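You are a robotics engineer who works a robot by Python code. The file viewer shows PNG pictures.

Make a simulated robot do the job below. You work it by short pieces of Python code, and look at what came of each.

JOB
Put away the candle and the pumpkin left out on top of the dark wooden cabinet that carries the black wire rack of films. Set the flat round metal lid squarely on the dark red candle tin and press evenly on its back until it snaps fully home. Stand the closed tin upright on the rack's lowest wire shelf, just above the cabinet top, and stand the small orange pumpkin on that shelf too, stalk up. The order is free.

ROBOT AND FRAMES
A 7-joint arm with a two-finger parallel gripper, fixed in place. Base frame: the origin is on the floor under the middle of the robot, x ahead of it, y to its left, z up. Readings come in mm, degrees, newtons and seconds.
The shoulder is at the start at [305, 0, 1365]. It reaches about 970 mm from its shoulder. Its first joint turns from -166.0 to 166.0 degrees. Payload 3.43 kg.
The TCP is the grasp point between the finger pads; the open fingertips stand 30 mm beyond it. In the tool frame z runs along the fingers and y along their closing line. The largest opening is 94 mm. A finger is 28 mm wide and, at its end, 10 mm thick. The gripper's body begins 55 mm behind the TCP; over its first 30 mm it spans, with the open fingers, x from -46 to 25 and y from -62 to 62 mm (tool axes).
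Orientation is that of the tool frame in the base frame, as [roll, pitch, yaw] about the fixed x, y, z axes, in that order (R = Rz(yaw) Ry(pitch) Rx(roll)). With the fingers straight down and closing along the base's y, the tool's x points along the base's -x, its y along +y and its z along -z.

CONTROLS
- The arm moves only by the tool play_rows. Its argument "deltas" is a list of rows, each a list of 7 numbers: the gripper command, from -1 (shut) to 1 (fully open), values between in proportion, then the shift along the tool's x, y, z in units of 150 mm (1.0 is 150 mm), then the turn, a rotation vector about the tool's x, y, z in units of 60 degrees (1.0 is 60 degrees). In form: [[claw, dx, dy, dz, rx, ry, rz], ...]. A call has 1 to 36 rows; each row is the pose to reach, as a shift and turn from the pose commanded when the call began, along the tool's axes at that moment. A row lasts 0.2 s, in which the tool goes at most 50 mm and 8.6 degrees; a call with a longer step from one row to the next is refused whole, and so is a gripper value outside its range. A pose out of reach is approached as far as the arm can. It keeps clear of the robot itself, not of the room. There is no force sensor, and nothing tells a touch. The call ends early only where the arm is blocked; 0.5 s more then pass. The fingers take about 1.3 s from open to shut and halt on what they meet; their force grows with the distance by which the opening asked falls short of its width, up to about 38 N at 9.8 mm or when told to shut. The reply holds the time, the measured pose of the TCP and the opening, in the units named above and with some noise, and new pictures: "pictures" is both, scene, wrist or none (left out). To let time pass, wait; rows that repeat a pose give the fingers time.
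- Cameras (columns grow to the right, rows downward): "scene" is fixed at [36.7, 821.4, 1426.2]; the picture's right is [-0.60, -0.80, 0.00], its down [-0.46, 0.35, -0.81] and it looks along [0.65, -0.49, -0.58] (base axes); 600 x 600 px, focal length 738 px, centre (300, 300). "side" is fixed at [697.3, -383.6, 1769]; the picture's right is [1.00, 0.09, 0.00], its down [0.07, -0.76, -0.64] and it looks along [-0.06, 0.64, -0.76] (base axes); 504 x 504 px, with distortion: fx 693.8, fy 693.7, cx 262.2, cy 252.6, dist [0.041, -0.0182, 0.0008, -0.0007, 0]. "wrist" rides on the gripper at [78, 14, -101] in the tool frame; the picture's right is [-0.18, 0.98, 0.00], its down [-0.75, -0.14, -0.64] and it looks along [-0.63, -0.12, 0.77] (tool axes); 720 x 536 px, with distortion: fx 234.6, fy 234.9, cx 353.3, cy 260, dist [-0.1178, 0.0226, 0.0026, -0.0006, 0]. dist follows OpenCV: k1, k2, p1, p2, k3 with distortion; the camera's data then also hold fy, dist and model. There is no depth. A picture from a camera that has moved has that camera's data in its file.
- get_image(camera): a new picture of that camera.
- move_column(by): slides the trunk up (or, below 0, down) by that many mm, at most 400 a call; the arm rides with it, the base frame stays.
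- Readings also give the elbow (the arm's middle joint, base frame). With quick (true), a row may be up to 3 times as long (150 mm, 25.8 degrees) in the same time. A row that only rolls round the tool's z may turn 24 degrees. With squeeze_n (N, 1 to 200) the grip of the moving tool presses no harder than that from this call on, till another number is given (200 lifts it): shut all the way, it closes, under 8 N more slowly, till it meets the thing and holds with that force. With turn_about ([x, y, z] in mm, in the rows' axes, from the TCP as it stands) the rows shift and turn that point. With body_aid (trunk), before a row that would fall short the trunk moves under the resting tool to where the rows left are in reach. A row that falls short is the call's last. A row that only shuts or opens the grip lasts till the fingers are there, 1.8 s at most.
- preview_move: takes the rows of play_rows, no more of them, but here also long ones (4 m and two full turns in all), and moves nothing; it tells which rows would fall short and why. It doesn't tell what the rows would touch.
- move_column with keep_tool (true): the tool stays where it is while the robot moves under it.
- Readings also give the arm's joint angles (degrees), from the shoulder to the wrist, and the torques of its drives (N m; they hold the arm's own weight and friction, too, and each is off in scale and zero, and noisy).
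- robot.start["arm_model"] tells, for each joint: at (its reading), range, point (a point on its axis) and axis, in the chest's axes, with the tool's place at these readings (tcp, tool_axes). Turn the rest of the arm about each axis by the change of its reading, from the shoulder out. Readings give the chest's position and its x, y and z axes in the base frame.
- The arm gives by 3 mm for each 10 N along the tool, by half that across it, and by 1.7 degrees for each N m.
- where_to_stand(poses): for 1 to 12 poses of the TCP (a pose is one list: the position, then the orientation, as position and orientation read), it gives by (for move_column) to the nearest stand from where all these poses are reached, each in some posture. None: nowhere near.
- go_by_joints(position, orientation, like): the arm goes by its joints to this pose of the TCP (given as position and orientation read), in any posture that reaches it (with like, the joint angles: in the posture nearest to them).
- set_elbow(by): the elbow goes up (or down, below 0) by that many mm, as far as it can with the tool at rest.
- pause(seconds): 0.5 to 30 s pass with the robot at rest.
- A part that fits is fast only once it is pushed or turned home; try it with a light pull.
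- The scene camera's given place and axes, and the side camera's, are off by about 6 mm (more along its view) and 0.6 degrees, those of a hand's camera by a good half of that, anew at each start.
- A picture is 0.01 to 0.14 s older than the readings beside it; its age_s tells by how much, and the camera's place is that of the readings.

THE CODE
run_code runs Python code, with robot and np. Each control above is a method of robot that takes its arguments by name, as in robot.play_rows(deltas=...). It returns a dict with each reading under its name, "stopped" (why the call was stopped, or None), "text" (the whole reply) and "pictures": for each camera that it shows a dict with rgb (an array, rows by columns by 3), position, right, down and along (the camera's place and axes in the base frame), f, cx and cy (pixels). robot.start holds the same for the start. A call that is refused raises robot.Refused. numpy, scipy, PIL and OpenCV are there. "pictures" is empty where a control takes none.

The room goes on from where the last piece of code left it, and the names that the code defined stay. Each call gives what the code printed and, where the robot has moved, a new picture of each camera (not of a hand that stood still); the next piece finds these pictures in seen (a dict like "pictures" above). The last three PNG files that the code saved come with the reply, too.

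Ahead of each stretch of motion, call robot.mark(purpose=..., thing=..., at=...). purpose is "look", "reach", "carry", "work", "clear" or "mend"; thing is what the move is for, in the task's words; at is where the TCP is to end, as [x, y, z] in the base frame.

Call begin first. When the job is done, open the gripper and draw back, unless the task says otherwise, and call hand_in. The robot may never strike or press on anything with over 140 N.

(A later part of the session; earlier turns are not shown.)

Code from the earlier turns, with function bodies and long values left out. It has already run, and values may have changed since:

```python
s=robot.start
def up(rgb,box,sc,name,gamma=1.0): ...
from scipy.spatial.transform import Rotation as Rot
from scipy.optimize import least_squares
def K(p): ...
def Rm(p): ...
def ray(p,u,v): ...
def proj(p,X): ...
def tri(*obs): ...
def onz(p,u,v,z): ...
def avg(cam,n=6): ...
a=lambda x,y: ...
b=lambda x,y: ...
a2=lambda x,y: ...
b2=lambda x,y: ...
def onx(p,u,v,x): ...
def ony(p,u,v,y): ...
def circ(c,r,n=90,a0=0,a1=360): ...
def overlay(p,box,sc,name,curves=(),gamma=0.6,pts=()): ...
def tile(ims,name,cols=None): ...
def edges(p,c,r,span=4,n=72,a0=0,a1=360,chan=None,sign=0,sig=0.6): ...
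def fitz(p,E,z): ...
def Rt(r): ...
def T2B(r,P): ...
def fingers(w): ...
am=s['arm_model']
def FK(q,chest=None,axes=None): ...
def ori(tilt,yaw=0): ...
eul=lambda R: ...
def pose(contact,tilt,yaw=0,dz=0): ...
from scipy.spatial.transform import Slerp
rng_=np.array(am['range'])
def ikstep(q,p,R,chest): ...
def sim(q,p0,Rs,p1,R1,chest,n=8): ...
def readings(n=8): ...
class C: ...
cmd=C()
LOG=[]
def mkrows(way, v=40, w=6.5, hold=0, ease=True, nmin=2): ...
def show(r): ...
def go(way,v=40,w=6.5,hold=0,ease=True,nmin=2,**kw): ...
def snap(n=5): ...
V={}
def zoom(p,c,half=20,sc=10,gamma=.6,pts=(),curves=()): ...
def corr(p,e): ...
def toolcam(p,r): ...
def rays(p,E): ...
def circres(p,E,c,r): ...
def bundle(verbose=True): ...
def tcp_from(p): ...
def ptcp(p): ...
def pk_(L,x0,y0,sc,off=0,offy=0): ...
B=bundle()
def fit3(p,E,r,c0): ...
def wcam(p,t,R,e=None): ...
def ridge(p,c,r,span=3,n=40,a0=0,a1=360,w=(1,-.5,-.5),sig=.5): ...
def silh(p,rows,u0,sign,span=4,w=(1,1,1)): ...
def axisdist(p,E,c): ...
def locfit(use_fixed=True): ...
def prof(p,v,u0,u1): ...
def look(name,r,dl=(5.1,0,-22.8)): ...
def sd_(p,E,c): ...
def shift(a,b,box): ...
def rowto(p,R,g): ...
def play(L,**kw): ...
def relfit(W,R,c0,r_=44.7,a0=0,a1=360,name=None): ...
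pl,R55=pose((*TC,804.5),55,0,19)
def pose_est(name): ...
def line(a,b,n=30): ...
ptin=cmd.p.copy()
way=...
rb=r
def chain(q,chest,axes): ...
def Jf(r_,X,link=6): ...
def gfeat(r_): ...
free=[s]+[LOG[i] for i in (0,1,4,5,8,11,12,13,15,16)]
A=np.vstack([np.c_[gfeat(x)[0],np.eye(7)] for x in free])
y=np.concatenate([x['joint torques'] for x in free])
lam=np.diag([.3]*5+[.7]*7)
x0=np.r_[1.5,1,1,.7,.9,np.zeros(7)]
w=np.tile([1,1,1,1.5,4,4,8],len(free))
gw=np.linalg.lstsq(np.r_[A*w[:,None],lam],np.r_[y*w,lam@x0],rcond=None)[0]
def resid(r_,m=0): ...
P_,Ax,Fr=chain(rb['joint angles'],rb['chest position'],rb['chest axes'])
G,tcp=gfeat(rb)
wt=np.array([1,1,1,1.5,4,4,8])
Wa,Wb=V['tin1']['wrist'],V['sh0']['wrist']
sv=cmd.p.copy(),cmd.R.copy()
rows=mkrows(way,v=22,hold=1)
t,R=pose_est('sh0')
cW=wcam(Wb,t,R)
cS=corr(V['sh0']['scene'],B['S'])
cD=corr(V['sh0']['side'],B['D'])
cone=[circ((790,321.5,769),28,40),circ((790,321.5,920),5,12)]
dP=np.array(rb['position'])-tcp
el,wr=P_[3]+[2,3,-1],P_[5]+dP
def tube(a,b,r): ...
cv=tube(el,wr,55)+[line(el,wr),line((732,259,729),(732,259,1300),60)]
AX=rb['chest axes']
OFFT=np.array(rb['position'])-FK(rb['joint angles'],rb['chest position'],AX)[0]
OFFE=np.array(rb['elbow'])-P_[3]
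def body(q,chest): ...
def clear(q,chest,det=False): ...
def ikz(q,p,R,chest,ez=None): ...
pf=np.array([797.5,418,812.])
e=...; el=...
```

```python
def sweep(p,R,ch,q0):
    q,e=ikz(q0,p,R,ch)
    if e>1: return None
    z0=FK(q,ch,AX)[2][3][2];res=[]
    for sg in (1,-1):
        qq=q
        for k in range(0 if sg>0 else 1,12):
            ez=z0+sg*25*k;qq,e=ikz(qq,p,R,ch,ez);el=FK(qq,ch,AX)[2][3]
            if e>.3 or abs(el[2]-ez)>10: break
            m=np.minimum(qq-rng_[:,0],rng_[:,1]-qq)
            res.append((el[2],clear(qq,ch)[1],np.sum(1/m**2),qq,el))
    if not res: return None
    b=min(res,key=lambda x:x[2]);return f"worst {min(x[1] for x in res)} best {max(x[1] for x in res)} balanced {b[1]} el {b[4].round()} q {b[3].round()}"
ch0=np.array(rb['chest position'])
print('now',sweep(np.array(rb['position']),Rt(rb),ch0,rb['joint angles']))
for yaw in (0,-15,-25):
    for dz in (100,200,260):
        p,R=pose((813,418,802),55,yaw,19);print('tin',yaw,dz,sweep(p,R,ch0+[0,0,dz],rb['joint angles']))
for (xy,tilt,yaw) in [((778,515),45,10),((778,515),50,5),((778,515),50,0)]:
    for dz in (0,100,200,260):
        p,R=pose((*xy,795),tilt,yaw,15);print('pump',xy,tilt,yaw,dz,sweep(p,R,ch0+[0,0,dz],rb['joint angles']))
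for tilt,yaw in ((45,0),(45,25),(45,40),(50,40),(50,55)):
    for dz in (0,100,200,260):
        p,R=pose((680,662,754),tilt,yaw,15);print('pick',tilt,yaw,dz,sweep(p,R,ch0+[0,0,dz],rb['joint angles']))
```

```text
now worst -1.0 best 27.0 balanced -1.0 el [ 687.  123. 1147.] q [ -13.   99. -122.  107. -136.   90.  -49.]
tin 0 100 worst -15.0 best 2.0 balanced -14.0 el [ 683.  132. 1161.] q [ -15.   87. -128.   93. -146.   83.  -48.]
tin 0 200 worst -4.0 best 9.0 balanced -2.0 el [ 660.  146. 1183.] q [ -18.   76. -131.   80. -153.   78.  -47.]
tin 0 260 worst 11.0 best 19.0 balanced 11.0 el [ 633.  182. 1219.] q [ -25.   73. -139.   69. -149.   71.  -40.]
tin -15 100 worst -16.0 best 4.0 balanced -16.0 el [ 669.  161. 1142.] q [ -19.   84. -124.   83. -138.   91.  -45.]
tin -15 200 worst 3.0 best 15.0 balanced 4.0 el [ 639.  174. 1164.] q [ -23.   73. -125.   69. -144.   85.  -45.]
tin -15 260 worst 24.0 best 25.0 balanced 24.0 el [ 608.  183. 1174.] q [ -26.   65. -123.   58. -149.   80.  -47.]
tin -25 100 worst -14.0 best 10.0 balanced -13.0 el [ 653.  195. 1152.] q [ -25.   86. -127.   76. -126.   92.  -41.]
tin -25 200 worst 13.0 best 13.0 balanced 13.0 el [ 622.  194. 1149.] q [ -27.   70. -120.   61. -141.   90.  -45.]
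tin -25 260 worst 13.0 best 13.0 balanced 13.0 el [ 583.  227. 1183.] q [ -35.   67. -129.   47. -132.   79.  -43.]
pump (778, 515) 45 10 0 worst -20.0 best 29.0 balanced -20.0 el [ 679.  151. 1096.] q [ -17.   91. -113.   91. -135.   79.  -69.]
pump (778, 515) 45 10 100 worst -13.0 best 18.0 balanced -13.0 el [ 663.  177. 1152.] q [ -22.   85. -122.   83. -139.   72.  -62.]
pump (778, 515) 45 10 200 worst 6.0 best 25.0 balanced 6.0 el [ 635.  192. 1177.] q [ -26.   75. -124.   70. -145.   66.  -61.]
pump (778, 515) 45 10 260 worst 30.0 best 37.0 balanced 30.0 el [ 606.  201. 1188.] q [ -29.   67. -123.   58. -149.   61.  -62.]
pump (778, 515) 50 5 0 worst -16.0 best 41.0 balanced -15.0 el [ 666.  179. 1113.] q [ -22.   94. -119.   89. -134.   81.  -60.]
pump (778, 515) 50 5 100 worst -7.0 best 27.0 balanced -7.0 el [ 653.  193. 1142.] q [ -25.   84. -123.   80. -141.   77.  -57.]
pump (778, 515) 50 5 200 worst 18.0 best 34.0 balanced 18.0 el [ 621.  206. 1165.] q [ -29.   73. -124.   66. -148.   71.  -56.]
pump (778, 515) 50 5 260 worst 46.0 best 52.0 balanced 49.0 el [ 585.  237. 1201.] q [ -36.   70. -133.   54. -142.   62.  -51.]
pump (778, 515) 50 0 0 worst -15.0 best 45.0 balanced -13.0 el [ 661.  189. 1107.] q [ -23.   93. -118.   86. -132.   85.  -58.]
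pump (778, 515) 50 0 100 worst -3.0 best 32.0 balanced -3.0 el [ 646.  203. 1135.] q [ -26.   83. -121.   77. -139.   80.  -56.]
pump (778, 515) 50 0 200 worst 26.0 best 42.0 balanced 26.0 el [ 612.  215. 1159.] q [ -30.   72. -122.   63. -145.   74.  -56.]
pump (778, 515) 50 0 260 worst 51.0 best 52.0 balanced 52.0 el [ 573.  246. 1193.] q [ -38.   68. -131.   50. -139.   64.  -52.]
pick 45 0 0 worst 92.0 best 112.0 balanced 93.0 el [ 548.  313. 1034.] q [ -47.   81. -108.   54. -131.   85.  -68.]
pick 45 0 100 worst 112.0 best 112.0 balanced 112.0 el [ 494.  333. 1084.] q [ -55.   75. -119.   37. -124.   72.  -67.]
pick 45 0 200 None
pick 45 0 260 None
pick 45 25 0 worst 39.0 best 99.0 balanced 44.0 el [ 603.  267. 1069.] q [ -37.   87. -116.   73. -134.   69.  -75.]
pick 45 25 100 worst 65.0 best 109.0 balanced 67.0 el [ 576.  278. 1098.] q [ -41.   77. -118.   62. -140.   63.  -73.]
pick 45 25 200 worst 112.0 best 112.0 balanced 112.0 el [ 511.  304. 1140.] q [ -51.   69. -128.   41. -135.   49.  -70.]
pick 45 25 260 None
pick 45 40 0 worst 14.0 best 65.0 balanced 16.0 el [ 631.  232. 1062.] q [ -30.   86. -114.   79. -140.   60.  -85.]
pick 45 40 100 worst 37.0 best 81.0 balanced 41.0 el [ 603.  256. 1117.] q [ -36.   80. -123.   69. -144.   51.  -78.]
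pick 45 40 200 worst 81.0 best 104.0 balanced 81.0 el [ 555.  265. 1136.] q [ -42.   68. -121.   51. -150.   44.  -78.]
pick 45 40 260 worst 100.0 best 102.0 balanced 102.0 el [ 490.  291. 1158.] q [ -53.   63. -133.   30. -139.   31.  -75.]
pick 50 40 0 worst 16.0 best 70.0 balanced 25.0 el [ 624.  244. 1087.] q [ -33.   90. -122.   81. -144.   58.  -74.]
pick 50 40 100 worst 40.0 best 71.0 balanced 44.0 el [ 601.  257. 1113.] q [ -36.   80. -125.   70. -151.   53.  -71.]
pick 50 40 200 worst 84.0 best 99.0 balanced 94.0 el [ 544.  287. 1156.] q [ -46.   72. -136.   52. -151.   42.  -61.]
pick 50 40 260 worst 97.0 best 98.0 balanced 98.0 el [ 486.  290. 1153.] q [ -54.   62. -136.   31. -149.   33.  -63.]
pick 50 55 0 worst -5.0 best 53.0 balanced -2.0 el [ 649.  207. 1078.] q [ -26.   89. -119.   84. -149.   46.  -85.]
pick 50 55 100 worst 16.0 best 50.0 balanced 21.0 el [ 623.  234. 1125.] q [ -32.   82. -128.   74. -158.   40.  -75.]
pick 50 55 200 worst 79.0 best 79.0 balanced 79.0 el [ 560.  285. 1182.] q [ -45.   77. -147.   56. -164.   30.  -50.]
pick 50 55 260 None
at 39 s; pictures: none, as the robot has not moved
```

```python
R55y=ori(55,-15)
pbk=np.array([712,432,840.])
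q=rb['joint angles'];p0=np.array(rb['position']);sl=Slerp([0,1],Rot.from_matrix([Rt(rb),R55y]))
for k in np.linspace(0,1,5):
    q,e=ikz(q,p0+(pbk-p0)*k,sl(k).as_matrix(),ch0);print(k,q.round(),clear(q,ch0))
for dz in (0,50,100,150,200,260): print(dz,sweep(pbk,R55y,ch0+[0,0,dz],q))
for yaw in (-12,-15,-18):
  for dz in (250,265):
    for x in (790,813):
        p,R=pose((x,418,802),55,yaw,19);print('tin',x,yaw,dz,sweep(p,R,ch0+[0,0,dz],q))
```

```text
0.0 [ -16.  103. -126.  107. -133.   86.  -45.] ('fore-rack', np.float64(0.0))
0.25 [ -18.  102. -125.  106. -130.   90.  -43.] ('fore-rack', np.float64(-0.0))
0.5 [ -20.  102. -124.  105. -127.   93.  -41.] ('fore-rack', np.float64(-1.0))
0.75 [ -21.  101. -123.  103. -124.   97.  -39.] ('fore-rack', np.float64(-2.0))
1.0 [ -23.  100. -122.  101. -121.  100.  -37.] ('fore-rack', np.float64(-1.0))
0 worst -5.0 best 58.0 balanced 9.0 el [ 647.  198. 1184.] q [ -26.  104. -127.  101. -117.   95.  -34.]
50 worst -5.0 best 39.0 balanced -1.0 el [ 657.  195. 1173.] q [ -25.   96. -125.   98. -124.   98.  -35.]
100 worst -2.0 best 40.0 balanced 2.0 el [ 652.  204. 1187.] q [ -26.   91. -128.   94. -127.   96.  -34.]
150 worst 4.0 best 41.0 balanced 4.0 el [ 649.  193. 1176.] q [ -25.   82. -125.   89. -136.   98.  -36.]
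200 worst 15.0 best 48.0 balanced 15.0 el [ 635.  198. 1189.] q [ -27.   76. -127.   82. -139.   95.  -36.]
260 worst 35.0 best 60.0 balanced 35.0 el [ 612.  204. 1203.] q [ -29.   70. -127.   73. -143.   91.  -37.]
tin 790 -12 250 worst 22.0 best 38.0 balanced 23.0 el [ 620.  184. 1185.] q [ -26.   68. -128.   66. -147.   82.  -43.]
tin 813 -12 250 worst 18.0 best 28.0 balanced 18.0 el [ 620.  181. 1183.] q [ -25.   68. -127.   62. -147.   79.  -45.]
tin 790 -12 265 worst 29.0 best 43.0 balanced 29.0 el [ 612.  185. 1187.] q [ -27.   66. -128.   63. -148.   81.  -43.]
tin 813 -12 265 worst 25.0 best 28.0 balanced 25.0 el [ 612.  183. 1185.] q [ -26.   66. -127.   59. -148.   78.  -46.]
tin 790 -15 250 worst 26.0 best 41.0 balanced 26.0 el [ 615.  189. 1180.] q [ -27.   68. -127.   64. -145.   83.  -43.]
tin 813 -15 250 worst 22.0 best 25.0 balanced 22.0 el [ 615.  187. 1178.] q [ -26.   67. -126.   60. -146.   81.  -45.]
tin 790 -15 265 worst 33.0 best 47.0 balanced 33.0 el [ 606.  191. 1183.] q [ -28.   66. -126.   60. -147.   82.  -43.]
tin 813 -15 265 worst 24.0 best 25.0 balanced 24.0 el [ 605.  189. 1180.] q [ -27.   65. -125.   56. -147.   79.  -46.]
tin 790 -18 250 worst 29.0 best 44.0 balanced 29.0 el [ 609.  194. 1176.] q [ -28.   67. -125.   61. -144.   84.  -43.]
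tin 813 -18 250 worst 21.0 best 22.0 balanced 21.0 el [ 608.  192. 1173.] q [ -28.   66. -124.   57. -145.   82.  -46.]
tin 790 -18 265 worst 37.0 best 45.0 balanced 37.0 el [ 600.  196. 1178.] q [ -29.   65. -124.   58. -145.   83.  -43.]
tin 813 -18 265 worst 21.0 best 22.0 balanced 21.0 el [ 598.  195. 1175.] q [ -29.   64. -123.   53. -146.   80.  -46.]
at 39 s; pictures: none, as the robot has not moved
```

```python
for pbk in (np.array([715,415,838.]),np.array([700,410,838.]),np.array([690,400,838.])):
    q=rb['joint angles'];sl=Slerp([0,1],Rot.from_matrix([Rt(rb),R55]));o=[]
    for k in np.linspace(0,1,5):
        q,e=ikz(q,p0+(pbk-p0)*k,sl(k).as_matrix(),ch0);o.append(clear(q,ch0)[1])
    print(pbk,o)
    for dz in (0,100,200,260): print('  ',dz,sweep(pbk,R55,ch0+[0,0,dz],q))
```

```text
[715. 415. 838.] [np.float64(0.0), np.float64(3.0), np.float64(5.0), np.float64(7.0), np.float64(8.0)]
   0 worst 8.0 best 39.0 balanced 8.0 el [ 682.  135. 1155.] q [ -15.  100. -121.  112. -134.   96.  -44.]
   100 worst -0.0 best 37.0 balanced 4.0 el [ 677.  151. 1179.] q [ -18.   90. -127.  105. -143.   93.  -41.]
   200 worst 6.0 best 40.0 balanced 13.0 el [ 659.  163. 1202.] q [ -21.   79. -132.   93. -150.   89.  -39.]
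   260 worst 19.0 best 45.0 balanced 25.0 el [ 639.  167. 1215.] q [ -23.   72. -133.   84. -154.   86.  -39.]
[700. 410. 838.] [np.float64(0.0), np.float64(4.0), np.float64(7.0), np.float64(9.0), np.float64(10.0)]
   0 worst 10.0 best 53.0 balanced 11.0 el [ 681.  138. 1154.] q [ -16.  100. -121.  114. -134.   97.  -42.]
   100 worst 1.0 best 42.0 balanced 6.0 el [ 676.  154. 1178.] q [ -18.   89. -127.  107. -142.   95.  -39.]
   200 worst 8.0 best 45.0 balanced 15.0 el [ 658.  165. 1202.] q [ -21.   79. -132.   95. -150.   91.  -38.]
   260 worst 22.0 best 49.0 balanced 27.0 el [ 638.  169. 1215.] q [ -23.   72. -133.   86. -154.   88.  -38.]
[690. 400. 838.] [np.float64(0.0), np.float64(5.0), np.float64(9.0), np.float64(11.0), np.float64(13.0)]
   0 worst 13.0 best 54.0 balanced 13.0 el [ 672.  149. 1180.] q [ -18.  104. -125.  117. -131.   95.  -37.]
   100 worst 3.0 best 48.0 balanced 10.0 el [ 677.  152. 1179.] q [ -18.   90. -128.  109. -143.   97.  -38.]
   200 worst 10.0 best 49.0 balanced 17.0 el [ 659.  162. 1202.] q [ -21.   79. -133.   98. -150.   93.  -36.]
   260 worst 23.0 best 53.0 balanced 29.0 el [ 640.  166. 1216.] q [ -22.   72. -134.   89. -154.   89.  -36.]
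at 39 s; pictures: none, as the robot has not moved
```

```python
for x in LOG: print(x['time_s'],clear(x['joint angles'],x['chest position']),end='; ')
print()
for pbk,yaw in [((660,400),0),((630,410),0),((660,350),0),((660,470),0),((640,470),-10),((680,400),15),((660,380),15)]:
    print(pbk,yaw)
    for dz in (0,100,170): print('  ',dz,sweep(np.array([*pbk,838.]),ori(55,yaw),ch0+[0,0,dz],rb['joint angles']))
```

```text
3.3 ('fore-rack', np.float64(6.0)); 8.3 ('fore-rack', np.float64(3.0)); 9.5 ('fore-rack', np.float64(4.0)); 10.5 ('fore-rack', np.float64(4.0)); 13.9 ('wrist-rack', np.float64(38.0)); 15.2 ('wrist-rack', np.float64(35.0)); 16.6 ('wrist-rack', np.float64(36.0)); 17.3 ('wrist-rack', np.float64(35.0)); 20.0 ('wrist-rack', np.float64(25.0)); 23.2 ('wrist-rack', np.float64(24.0)); 24.3 ('wrist-rack', np.float64(24.0)); 27.5 ('fore-rack', np.float64(62.0)); 29.1 ('fore-rack', np.float64(61.0)); 30.4 ('fore-rack', np.float64(60.0)); 31.2 ('fore-rack', np.float64(61.0)); 34.0 ('fore-rack', np.float64(54.0)); 35.2 ('fore-rack', np.float64(54.0)); 39.3 ('fore-rack', np.float64(0.0)); 
(660, 400) 0
   0 worst 13.0 best 63.0 balanced 13.0 el [ 666.  164. 1177.] q [ -20.  103. -124.  119. -129.   98.  -34.]
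   100 worst 7.0 best 55.0 balanced 7.0 el [ 664.  182. 1196.] q [ -23.   92. -131.  111. -138.   97.  -31.]
   170 worst 13.0 best 52.0 balanced 16.0 el [ 660.  168. 1186.] q [ -21.   81. -131.  104. -148.   98.  -35.]
(630, 410) 0
   0 worst 11.0 best 71.0 balanced 25.0 el [ 643.  199. 1195.] q [ -26.  106. -127.  120. -124.   97.  -29.]
   100 worst 13.0 best 44.0 balanced 17.0 el [ 653.  201. 1189.] q [ -26.   91. -130.  112. -136.  100.  -29.]
   170 worst 22.0 best 52.0 balanced 23.0 el [ 642.  208. 1204.] q [ -28.   84. -134.  104. -141.   98.  -28.]
(660, 350) 0
   0 worst 26.0 best 55.0 balanced 29.0 el [ 678.  131. 1184.] q [ -15.  104. -126.  127. -132.   99.  -31.]
   100 worst 11.0 best 76.0 balanced 18.0 el [ 679.  150. 1199.] q [ -18.   93. -134.  119. -141.   99.  -28.]
   170 worst 12.0 best 71.0 balanced 33.0 el [ 675.  133. 1189.] q [ -16.   81. -134.  111. -151.  100.  -32.]
(660, 470) 0
   0 worst 3.0 best 80.0 balanced 19.0 el [ 645.  207. 1164.] q [ -27.  101. -123.  107. -127.   97.  -40.]
   100 worst 12.0 best 60.0 balanced 18.0 el [ 639.  224. 1187.] q [ -30.   91. -128.  100. -135.   94.  -36.]
   170 worst 25.0 best 50.0 balanced 27.0 el [ 633.  213. 1179.] q [ -29.   79. -127.   92. -144.   95.  -40.]
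(640, 470) -10
   0 worst 14.0 best 94.0 balanced 29.0 el [ 620.  241. 1175.] q [ -33.  103. -125.  103. -116.   99.  -32.]
   100 worst 25.0 best 71.0 balanced 35.0 el [ 613.  259. 1199.] q [ -36.   93. -131.   95. -122.   96.  -29.]
   170 worst 40.0 best 81.0 balanced 41.0 el [ 609.  249. 1191.] q [ -35.   81. -129.   88. -132.   97.  -31.]
(680, 400) 15
   0 worst 26.0 best 61.0 balanced 31.0 el [ 687.  111. 1170.] q [ -12.  102. -123.  124. -144.   91.  -46.]
   100 worst 8.0 best 48.0 balanced 15.0 el [ 679.  150. 1214.] q [ -18.   95. -135.  116. -151.   87.  -38.]
   170 worst 7.0 best 37.0 balanced 12.0 el [ 670.  163. 1229.] q [ -21.   88. -140.  108. -156.   86.  -36.]
(660, 380) 15
   0 worst 30.0 best 75.0 balanced 40.0 el [ 688.  108. 1169.] q [ -11.  102. -124.  128. -144.   94.  -43.]
   100 worst 12.0 best 61.0 balanced 20.0 el [ 680.  148. 1212.] q [ -18.   95. -136.  120. -152.   91.  -35.]
   170 worst 11.0 best 48.0 balanced 18.0 el [ 672.  159. 1226.] q [ -20.   87. -141.  112. -157.   89.  -33.]
at 39 s; pictures: none, as the robot has not moved
```

```python
wayb=[((715,412,834),R55,-1),((672,425,838),ori(55,-3),-1),((636,465,838),R55y,-1)]
q=rb['joint angles'];pp,RR=p0,Rt(rb)
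for p1,R1,_ in wayb:
    sl=Slerp([0,1],Rot.from_matrix([RR,R1]));o=[]
    for k in np.linspace(0,1,4)[1:]:
        q,e=ikz(q,pp+(np.array(p1)-pp)*k,sl(k).as_matrix(),ch0);o.append(float(clear(q,ch0)[1]))
    pp,RR=np.array(p1,float),R1;print(p1,o,q.round(),sweep(pp,RR,ch0,q))
for dz in (50,100,170,255): print('  ',dz,sweep(pp,RR,ch0+[0,0,dz],q))
for p1 in ((700,448,835),(760,432,830)): print(sweep(np.array(p1,float),RR,ch0+[0,0,255],q))
print(robot.preview_move(deltas=mkrows(wayb,v=20))['text'])
```

```text
(715, 412, 834) [4.0, 6.0, 9.0] [ -18.  103. -125.  112. -132.   92.  -40.] worst 9.0 best 38.0 balanced 9.0 el [ 682.  133. 1152.] q [ -15.   99. -121.  112. -135.   96.  -44.]
(672, 425, 838) [8.0, 7.0, 8.0] [ -22.  102. -123.  113. -127.   98.  -36.] worst 5.0 best 65.0 balanced 8.0 el [ 661.  178. 1169.] q [ -22.  102. -123.  113. -127.   98.  -36.]
(636, 465, 838) [13.0, 18.0, 21.0] [ -31.   98. -119.  101. -117.  107.  -32.] worst 17.0 best 90.0 balanced 42.0 el [ 603.  256. 1192.] q [ -36.  106. -130.  101. -109.   97.  -28.]
   50 worst 21.0 best 90.0 balanced 32.0 el [ 615.  255. 1183.] q [ -35.   97. -128.   98. -116.  100.  -28.]
   100 worst 27.0 best 76.0 balanced 39.0 el [ 608.  265. 1198.] q [ -37.   93. -131.   94. -118.   97.  -26.]
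   170 worst 44.0 best 72.0 balanced 46.0 el [ 603.  258. 1194.] q [ -37.   82. -129.   86. -127.   98.  -28.]
   255 worst 75.0 best 103.0 balanced 75.0 el [ 578.  243. 1192.] q [ -37.   68. -125.   73. -139.   97.  -33.]
worst 46.0 best 67.0 balanced 46.0 el [ 601.  218. 1196.] q [ -32.   69. -126.   70. -141.   91.  -37.]
worst 27.0 best 43.0 balanced 27.0 el [ 615.  198. 1196.] q [ -28.   69. -127.   66. -143.   85.  -41.]
every row is in reach
at 39 s; pictures: scene, wrist, side
```

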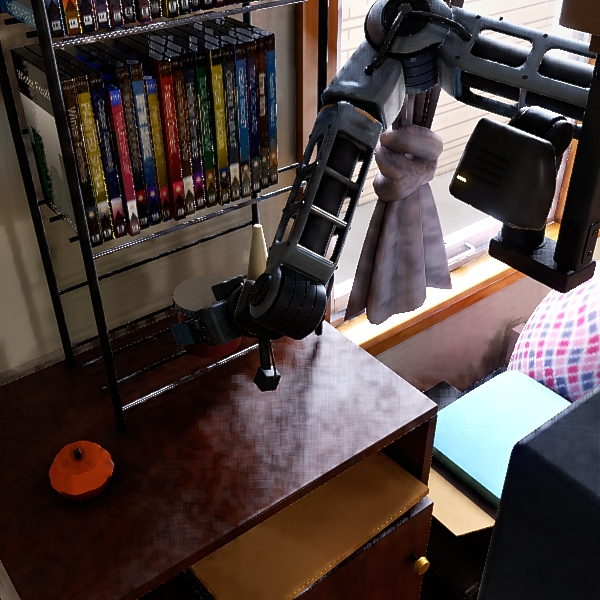

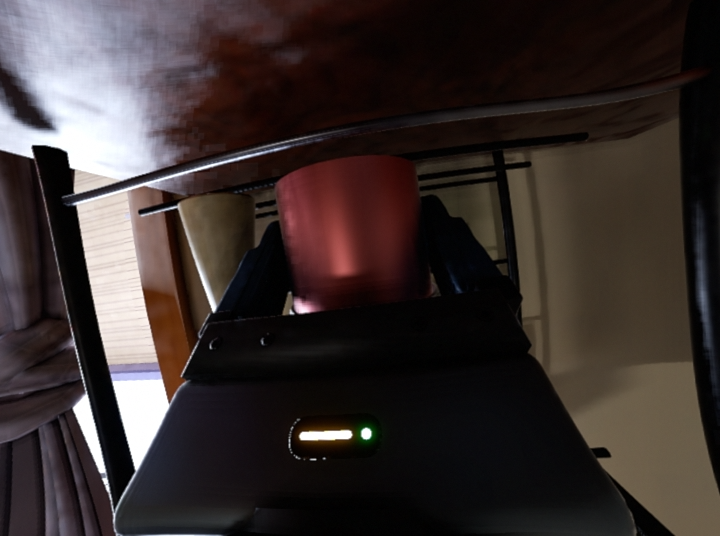

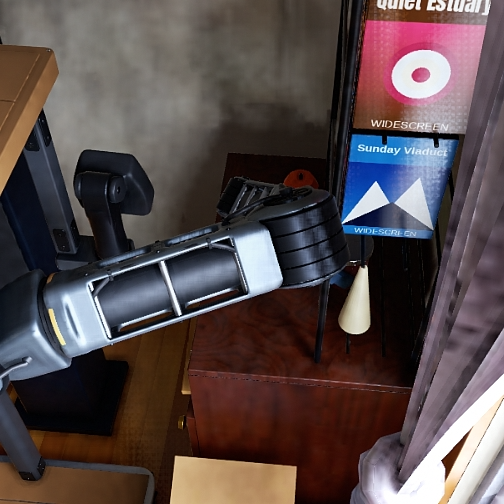

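```python
robot.mark(purpose='mend',thing='forearm off the rack post: back out with the tin and raise the trunk',at=[636,465,838])
wayb=[((715,411,834),R55,-1),((662,413,838),ori(55,-1),-1),((636,465,838),R55y,-1)]
r=go(wayb,v=18,w=4,hold=0)
print(clear(r['joint angles'],r['chest position'],True))
if r['stopped'] is None and clear(r['joint angles'],r['chest position'])[1]>12:
    r=robot.move_column(by=255,keep_tool=True);LOG.append(r);show(r);print(r['text'][-260:])
    print(clear(r['joint angles'],r['chest position'],True))
```

```text
t 42.0 pos [635.8, 464.7, 837.6] ori [179.6, 55.1, 164.9] w 85.1 elbow [623.3, 239.3, 1153.8] stopped None
  q [-32.1, 100.2, -121.9, 101.5, -115.5, 104.2, -29.8] tau [0.59, 24.41, 8.92, -2.31, -0.65, 1.13, -0.07]
  err [-0.2 -0.3 -0.4] [ 0.2  -0.16  0.23]
{'fore-rack': np.float64(40.0), 'fore-cab': np.float64(174.0), 'elb-rack': np.float64(25.0), 'elb-cab': np.float64(340.0), 'upper-rack': np.float64(42.0), 'upper-cab': np.float64(352.0), 'wrist-rack': np.float64(189.0), 'wrist-cab': np.float64(163.0)}
t 45.1 pos [635.9, 465.4, 836.5] ori [179.7, 55.0, 165.0] w 85.1 elbow [597.8, 268.7, 1203.7] stopped None
  q [-38.2, 82.8, -131.6, 85.3, -125.7, 96.2, -26.0] tau [1.34, 25.84, 7.95, 0.16, -0.61, 1.37, 0.12]
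  err [-0.1  0.4 -1.5] [ 0.17 -0.04  0.25]
7, 0.12]
elbow: [597.8, 268.7, 1203.7]
out of reach, approached as far as the arm can: row 1
trunk travel left (down, up): [-392.0, 98.0]
chest position: [315.4, 12.1, 1277.5]
chest axes: [[1.0, -0.0001, -0.0078], [0.0, 1.0, -0.0096], [0.0078, 0.0096, 0.9999]]
{'fore-rack': np.float64(60.0), 'fore-cab': np.float64(173.0), 'elb-rack': np.float64(50.0), 'elb-cab': np.float64(390.0), 'upper-rack': np.float64(67.0), 'upper-cab': np.float64(413.0), 'wrist-rack': np.float64(188.0), 'wrist-cab': np.float64(163.0)}
at 45 s; pictures: scene, wrist, side
```

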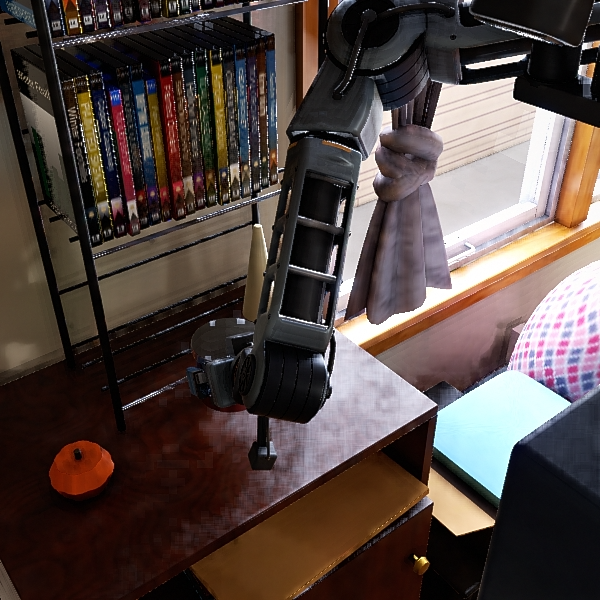

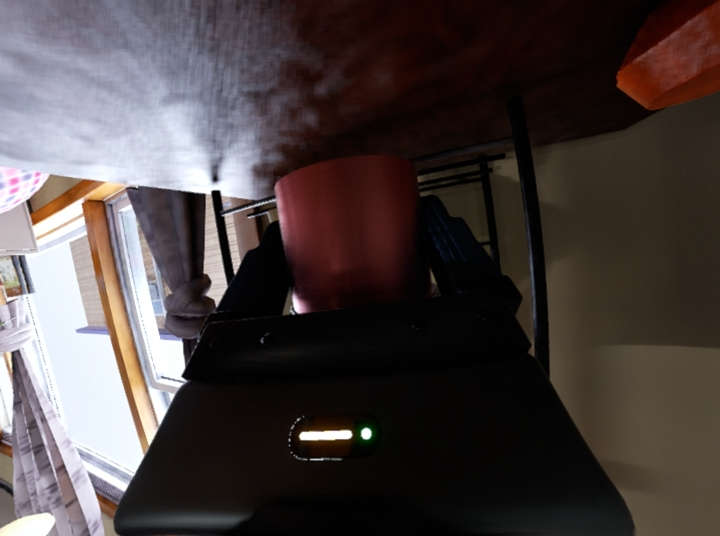

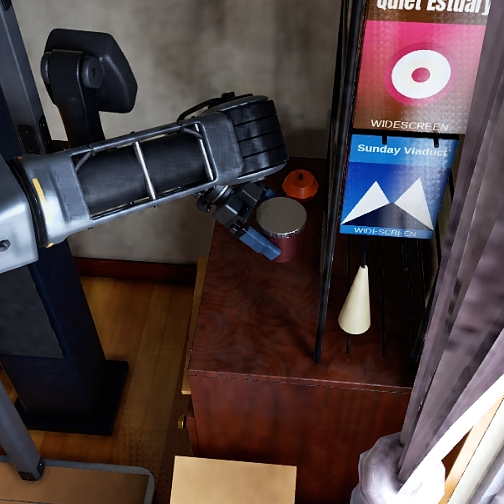

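```python
print(r['text'])
r=robot.move_column(by=85,keep_tool=True);LOG.append(r);show(r);print(r['text'][-300:])
print(clear(r['joint angles'],r['chest position'],True))
pfin,_=pose((813,418,800.5+1.5),55,-15,19);print(pfin)
wayi=[((760,432,832),R55y,-1),(pfin+[0,0,10],R55y,-1),(pfin,R55y,-1)]
print(robot.preview_move(deltas=mkrows(wayi,v=20))['text'])
```

```text
time_s: 45.1
position: [635.9, 465.4, 836.5]
orientation: [179.7, 55.0, 165.0]
gripper_width: 85.1
joint angles: [-38.2, 82.8, -131.6, 85.3, -125.7, 96.2, -26.0]
joint torques: [1.34, 25.84, 7.95, 0.16, -0.61, 1.37, 0.12]
elbow: [597.8, 268.7, 1203.7]
out of reach, approached as far as the arm can: row 1
trunk travel left (down, up): [-392.0, 98.0]
chest position: [315.4, 12.1, 1277.5]
chest axes: [[1.0, -0.0001, -0.0078], [0.0, 1.0, -0.0096], [0.0078, 0.0096, 0.9999]]
t 46.1 pos [635.4, 465.5, 836.7] ori [179.6, 55.2, 164.8] w 85.1 elbow [594.5, 271.0, 1206.7] stopped None
  q [-38.9, 81.0, -132.3, 83.0, -126.4, 95.1, -26.0] tau [0.97, 26.19, 7.55, -0.21, -0.4, 1.33, 0.05]
  err [-0.6  0.5 -1.3] [ 0.17 -0.25  0.13]
es: [0.97, 26.19, 7.55, -0.21, -0.4, 1.33, 0.05]
elbow: [594.5, 271.0, 1206.7]
out of reach, approached as far as the arm can: row 1
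trunk travel left (down, up): [-412.0, 78.0]
chest position: [314.7, 12.5, 1295.6]
chest axes: [[1.0, -0.0001, -0.0077], [0.0, 1.0, -0.0096], [0.0077, 0.0096, 0.9999]]
{'fore-rack': np.float64(65.0), 'fore-cab': np.float64(174.0), 'elb-rack': np.float64(56.0), 'elb-cab': np.float64(395.0), 'upper-rack': np.float64(73.0), 'upper-cab': np.float64(418.0), 'wrist-rack': np.float64(188.0), 'wrist-cab': np.float64(164.0)}
[797.96643781 422.02823085 812.89795229]
every row is in reach
at 46 s; pictures: scene, wrist, side
```

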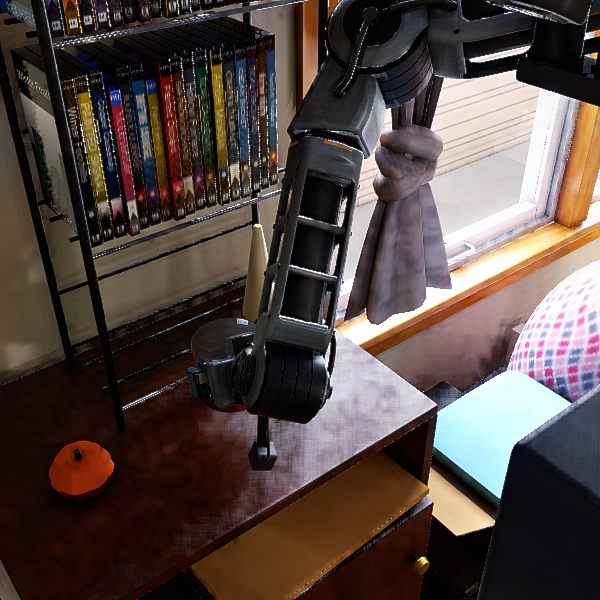

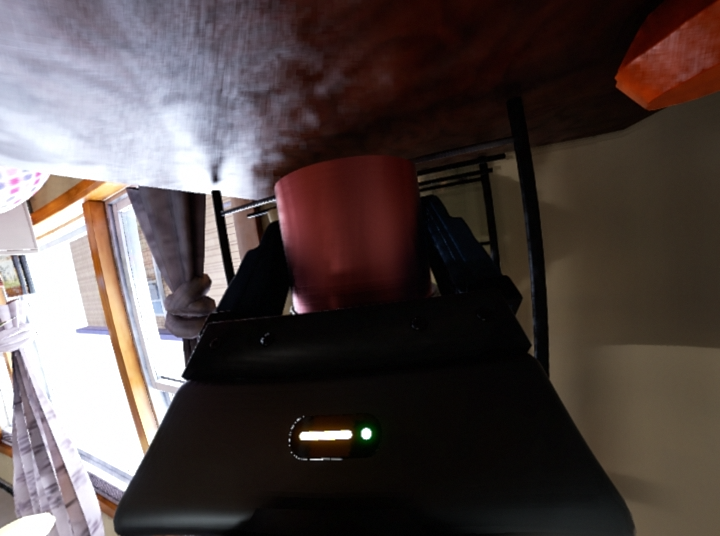

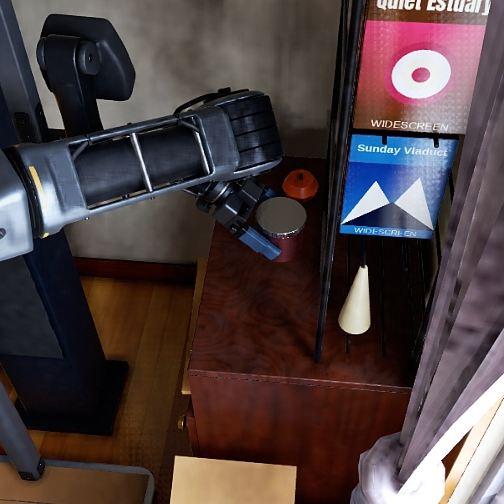

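```python
dzt=68
D=np.array([0,0,-dzt])
wayt=[(np.array([690,451,845])+D,R55y,-1),(np.array([760,432,832])+D,R55y,-1),(pfin+[0,0,10]+D,R55y,-1),(pfin+D,R55y,-1),(pfin+D-[0,0,8],R55y,-1)]
print(robot.preview_move(deltas=mkrows(wayt,v=20))['text'])
ch1=np.array(r['chest position'])+[0,0,dzt];q=r['joint angles'];pp=np.array(r['position'])+[0,0,dzt]
for p1,_,_ in wayt:
    p1=p1-D
    for k in np.linspace(0,1,4)[1:]: q,e=ikz(q,pp+(p1-pp)*k,R55y,ch1)
    pp=p1;print(p1.round(),q.round(),clear(q,ch1),sweep(p1,R55y,ch1,q))
for (xy,tilt,yaw,z) in [((778,515),50,5,795),((680,662),50,40,754),((680,662),45,40,754)]:
    p,R=pose((*xy,z),tilt,yaw,15);print(xy,tilt,yaw,sweep(p,R,ch1,q))
```

```text
every row is in reach
[690 451 845] [ -37.   76. -136.   72. -130.   87.  -30.] ('fore-rack', np.float64(55.0)) worst 46.0 best 69.0 balanced 48.0 el [ 600.  230. 1212.] q [ -33.   71. -129.   72. -138.   91.  -35.]
[760 432 832] [ -33.   75. -139.   66. -132.   79.  -35.] ('fore-rack', np.float64(32.0)) worst 25.0 best 45.0 balanced 25.0 el [ 615.  206. 1206.] q [ -29.   70. -130.   66. -141.   84.  -40.]
[798. 422. 823.] [ -32.   74. -140.   61. -132.   75.  -38.] ('fore-rack', np.float64(23.0)) worst 20.0 best 25.0 balanced 20.0 el [ 617.  195. 1197.] q [ -27.   69. -129.   61. -143.   79.  -43.]
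[798. 422. 813.] [ -33.   72. -140.   58. -133.   74.  -38.] ('wrist-rack', np.float64(25.0)) worst 24.0 best 25.0 balanced 24.0 el [ 611.  196. 1188.] q [ -28.   68. -129.   58. -143.   79.  -44.]
[798. 422. 805.] [ -33.   71. -140.   56. -133.   73.  -38.] ('wrist-rack', np.float64(25.0)) worst 24.0 best 25.0 balanced 25.0 el [ 606.  197. 1181.] q [ -28.   66. -128.   56. -144.   78.  -44.]
(778, 515) 50 5 worst 44.0 best 52.0 balanced 44.0 el [ 590.  226. 1189.] q [ -34.   68. -128.   55. -147.   65.  -54.]
(680, 662) 50 40 worst 97.0 best 98.0 balanced 98.0 el [ 486.  299. 1162.] q [ -55.   64. -145.   33. -144.   32.  -58.]
(680, 662) 45 40 worst 100.0 best 102.0 balanced 101.0 el [ 500.  275. 1142.] q [ -49.   59. -115.   32. -153.   35.  -83.]
at 46 s; pictures: scene, wrist, side
```

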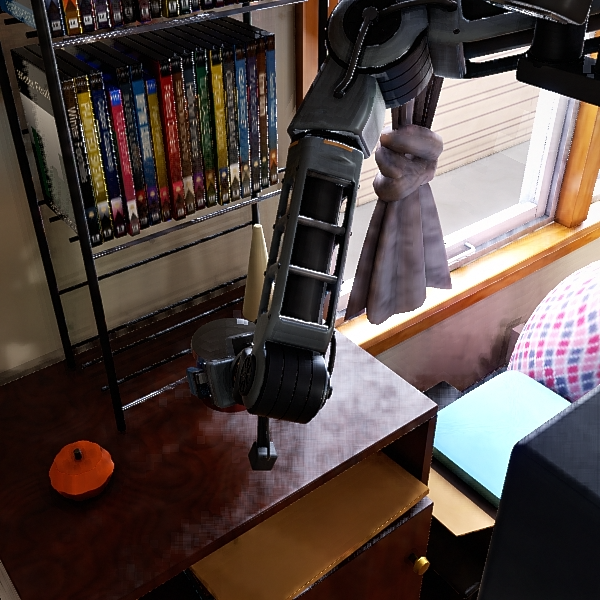

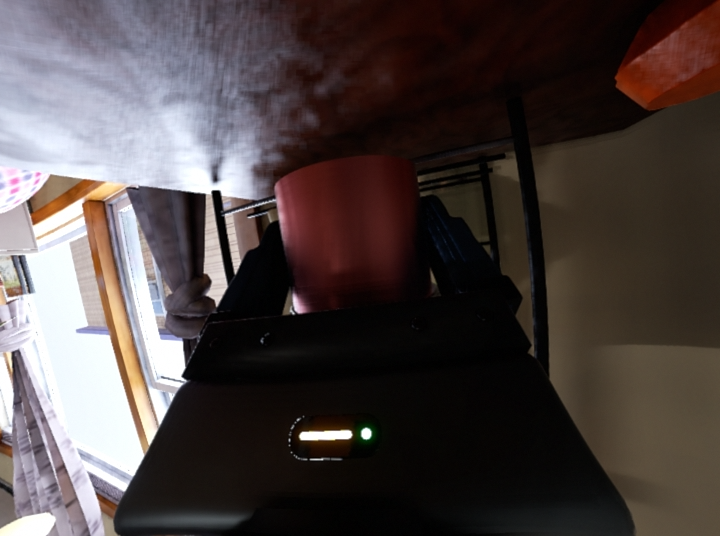

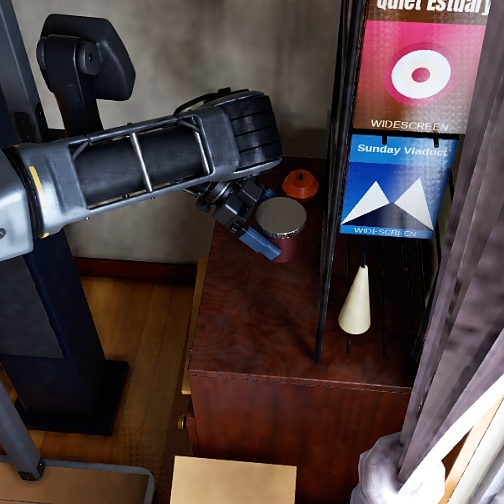

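```python
r=robot.move_column(by=68);cmd.p=cmd.p+[0,0,68];LOG.append(r);show(r);print(r['chest position'])
robot.mark(purpose='carry',thing='closed candle tin to the lowest wire shelf',at=[798,422,813])
r=go([((685,452,850),R55y,-1),((720,443,835),R55y,-1),((760,432,831),R55y,-1)],v=20,hold=0,pictures='wrist')
print(r['chest position'],clear(r['joint angles'],r['chest position'],True),resid(r,.25).round(1))
V['sh1']=dict(snap(4),r=r)
t,R=pose_est('sh1');cW=wcam(V['sh1']['wrist'],t,R);print(t)
rack=[line((x,258,767),(x,587,767),60) for x in (732,783,843,893)]+[line((733,587,729),(733,587,1000)),line((894,587,729),(894,587,1000))]
cone=[circ((790,321.5,771),27.5,40)]
tb=R55.T@[15.5,0,-42.7]
overlay(cW,(120,60,660,330),2.8,'a.png',rack+cone+[circ(t+R@tb,41.5,50)],.5)
```

```text
t 47.5 pos [635.7, 465.2, 904.5] ori [179.7, 55.0, 164.9] w 85.1 elbow [594.4, 268.3, 1275.1] stopped None
  q [-39.0, 81.2, -132.5, 83.3, -126.2, 95.1, -25.7] tau [1.16, 25.76, 7.44, -0.51, -0.6, 1.17, 0.07]
  err [-0.3  0.2 -1.5] [ 0.17 -0.04  0.15]
[316.0, 12.3, 1362.1]
t 50.7 pos [758.1, 431.0, 832.1] ori [179.7, 55.0, 164.9] w 85.1 elbow [612.1, 219.6, 1219.5] stopped None
  q [-31.4, 72.6, -134.3, 66.0, -136.9, 81.7, -36.2] tau [0.29, 26.19, 6.83, -1.56, -0.74, 1.05, -0.02]
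  err [-1.9 -1.   1.1] [ 0.17 -0.04  0.15]
[315.5, 12.5, 1363.8] {'fore-rack': np.float64(28.0), 'fore-cab': np.float64(166.0), 'elb-rack': np.float64(47.0), 'elb-cab': np.float64(407.0), 'upper-rack': np.float64(59.0), 'upper-cab': np.float64(429.0), 'wrist-rack': np.float64(65.0), 'wrist-cab': np.float64(153.0)} [-0.5 -0.6  0.4  0.   0.  -0.1 -0. ]
[758.84540919 431.75976531 831.74359374]
at 51 s; pictures: scene, wrist, side, a.png
```

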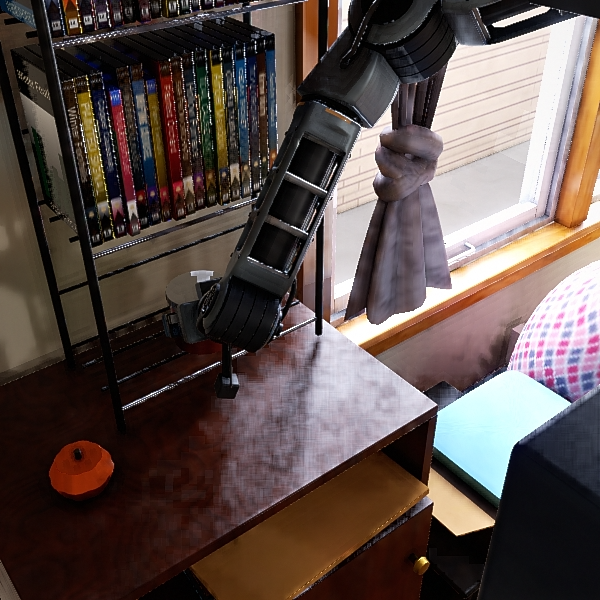

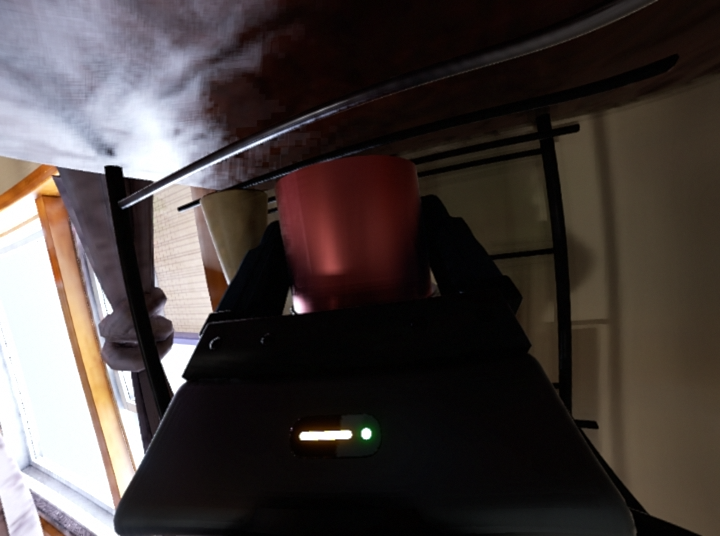

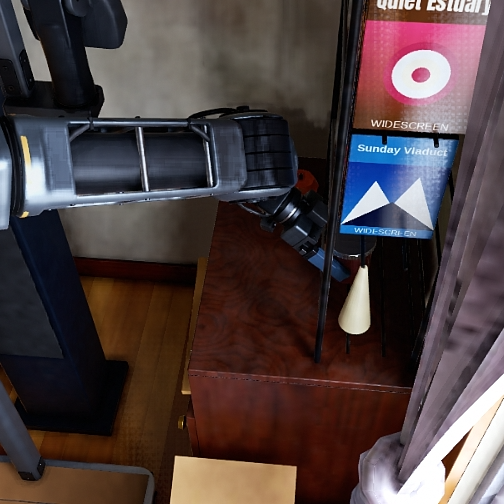

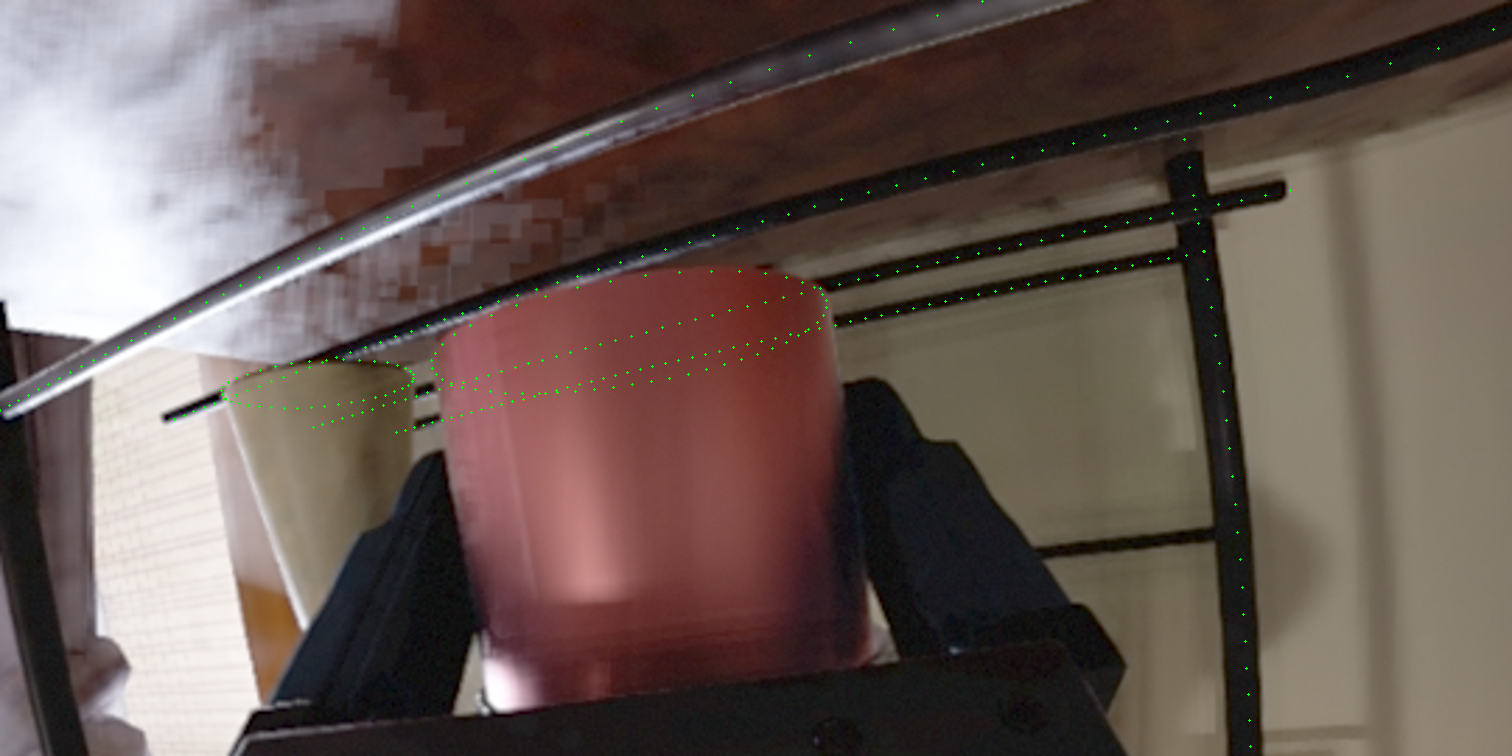

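```python
pc=np.array([799.5,422.3,821])
r=go([(pc,R55y,-1)],v=10,hold=0)
print(r['chest position'],clear(r['joint angles'],r['chest position']),resid(r,.25).round(1))
if r['stopped'] is None and np.linalg.norm(np.array(r['position'])-pc)<4:
    r=go([(pc-[0,0,11],R55y,-1)],v=3.5,hold=1,pictures='wrist')
    e=resid(r,.25);print(r['chest position'],clear(r['joint angles'],r['chest position']),e.round(1),'force',np.linalg.lstsq(-Jf(r,gfeat(r)[1]+[15,-4,-11])*wt[:,None],e*wt,rcond=None)[0].round(1))
V['sh2']=dict(snap(5),r=r)
t,R=pose_est('sh2');cW=wcam(V['sh2']['wrist'],t,R);print(t,'tin foot',t+R@tb)
overlay(cW,(120,60,660,330),2.8,'a.png',rack+cone+[circ(t+R@tb,41.5,50)],.5)
tile([zoom(V['sh2']['scene'],(195,290),70,5.5),zoom(V['sh2']['side'],(360,275),55,7)],'b.png')
```

```text
t 52.6 pos [798.7, 422.6, 820.5] ori [179.7, 55.0, 164.8] w 85.1 elbow [611.4, 211.3, 1208.4] stopped None
  q [-30.4, 71.3, -135.3, 59.6, -137.4, 76.3, -39.5] tau [-0.26, 26.68, 5.47, -2.78, -0.75, 0.99, 0.03]
  err [-0.8  0.3 -0.5] [ 0.17 -0.04  0.05]
[315.5, 12.4, 1363.8] ('fore-rack', np.float64(22.0)) [-1.  -0.7 -0.4 -0.5  0.1 -0.1  0. ]
t 54.0 pos [797.9, 423.8, 813.5] ori [-179.9, 55.3, 165.3] w 85.1 elbow [607.3, 216.6, 1200.1] stopped None
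  q [-31.2, 70.2, -135.4, 57.4, -137.4, 75.6, -39.9] tau [0.04, 22.23, 4.02, -1.18, 0.11, 0.11, 0.21]
  err [-1.6  1.5  3.5] [-0.13 -0.28  0.22]
[315.3, 12.3, 1364.0] ('wrist-rack', np.float64(24.0)) [-0.7 -5.2 -1.7  1.2  0.9 -1.   0.2] force [0.3 0.4 7.3]
[798.86195824 423.68902105 813.67395973] tin foot [814.04449301 419.6225445  771.05360771]
at 54 s; pictures: scene, wrist, side, a.png, b.png
```

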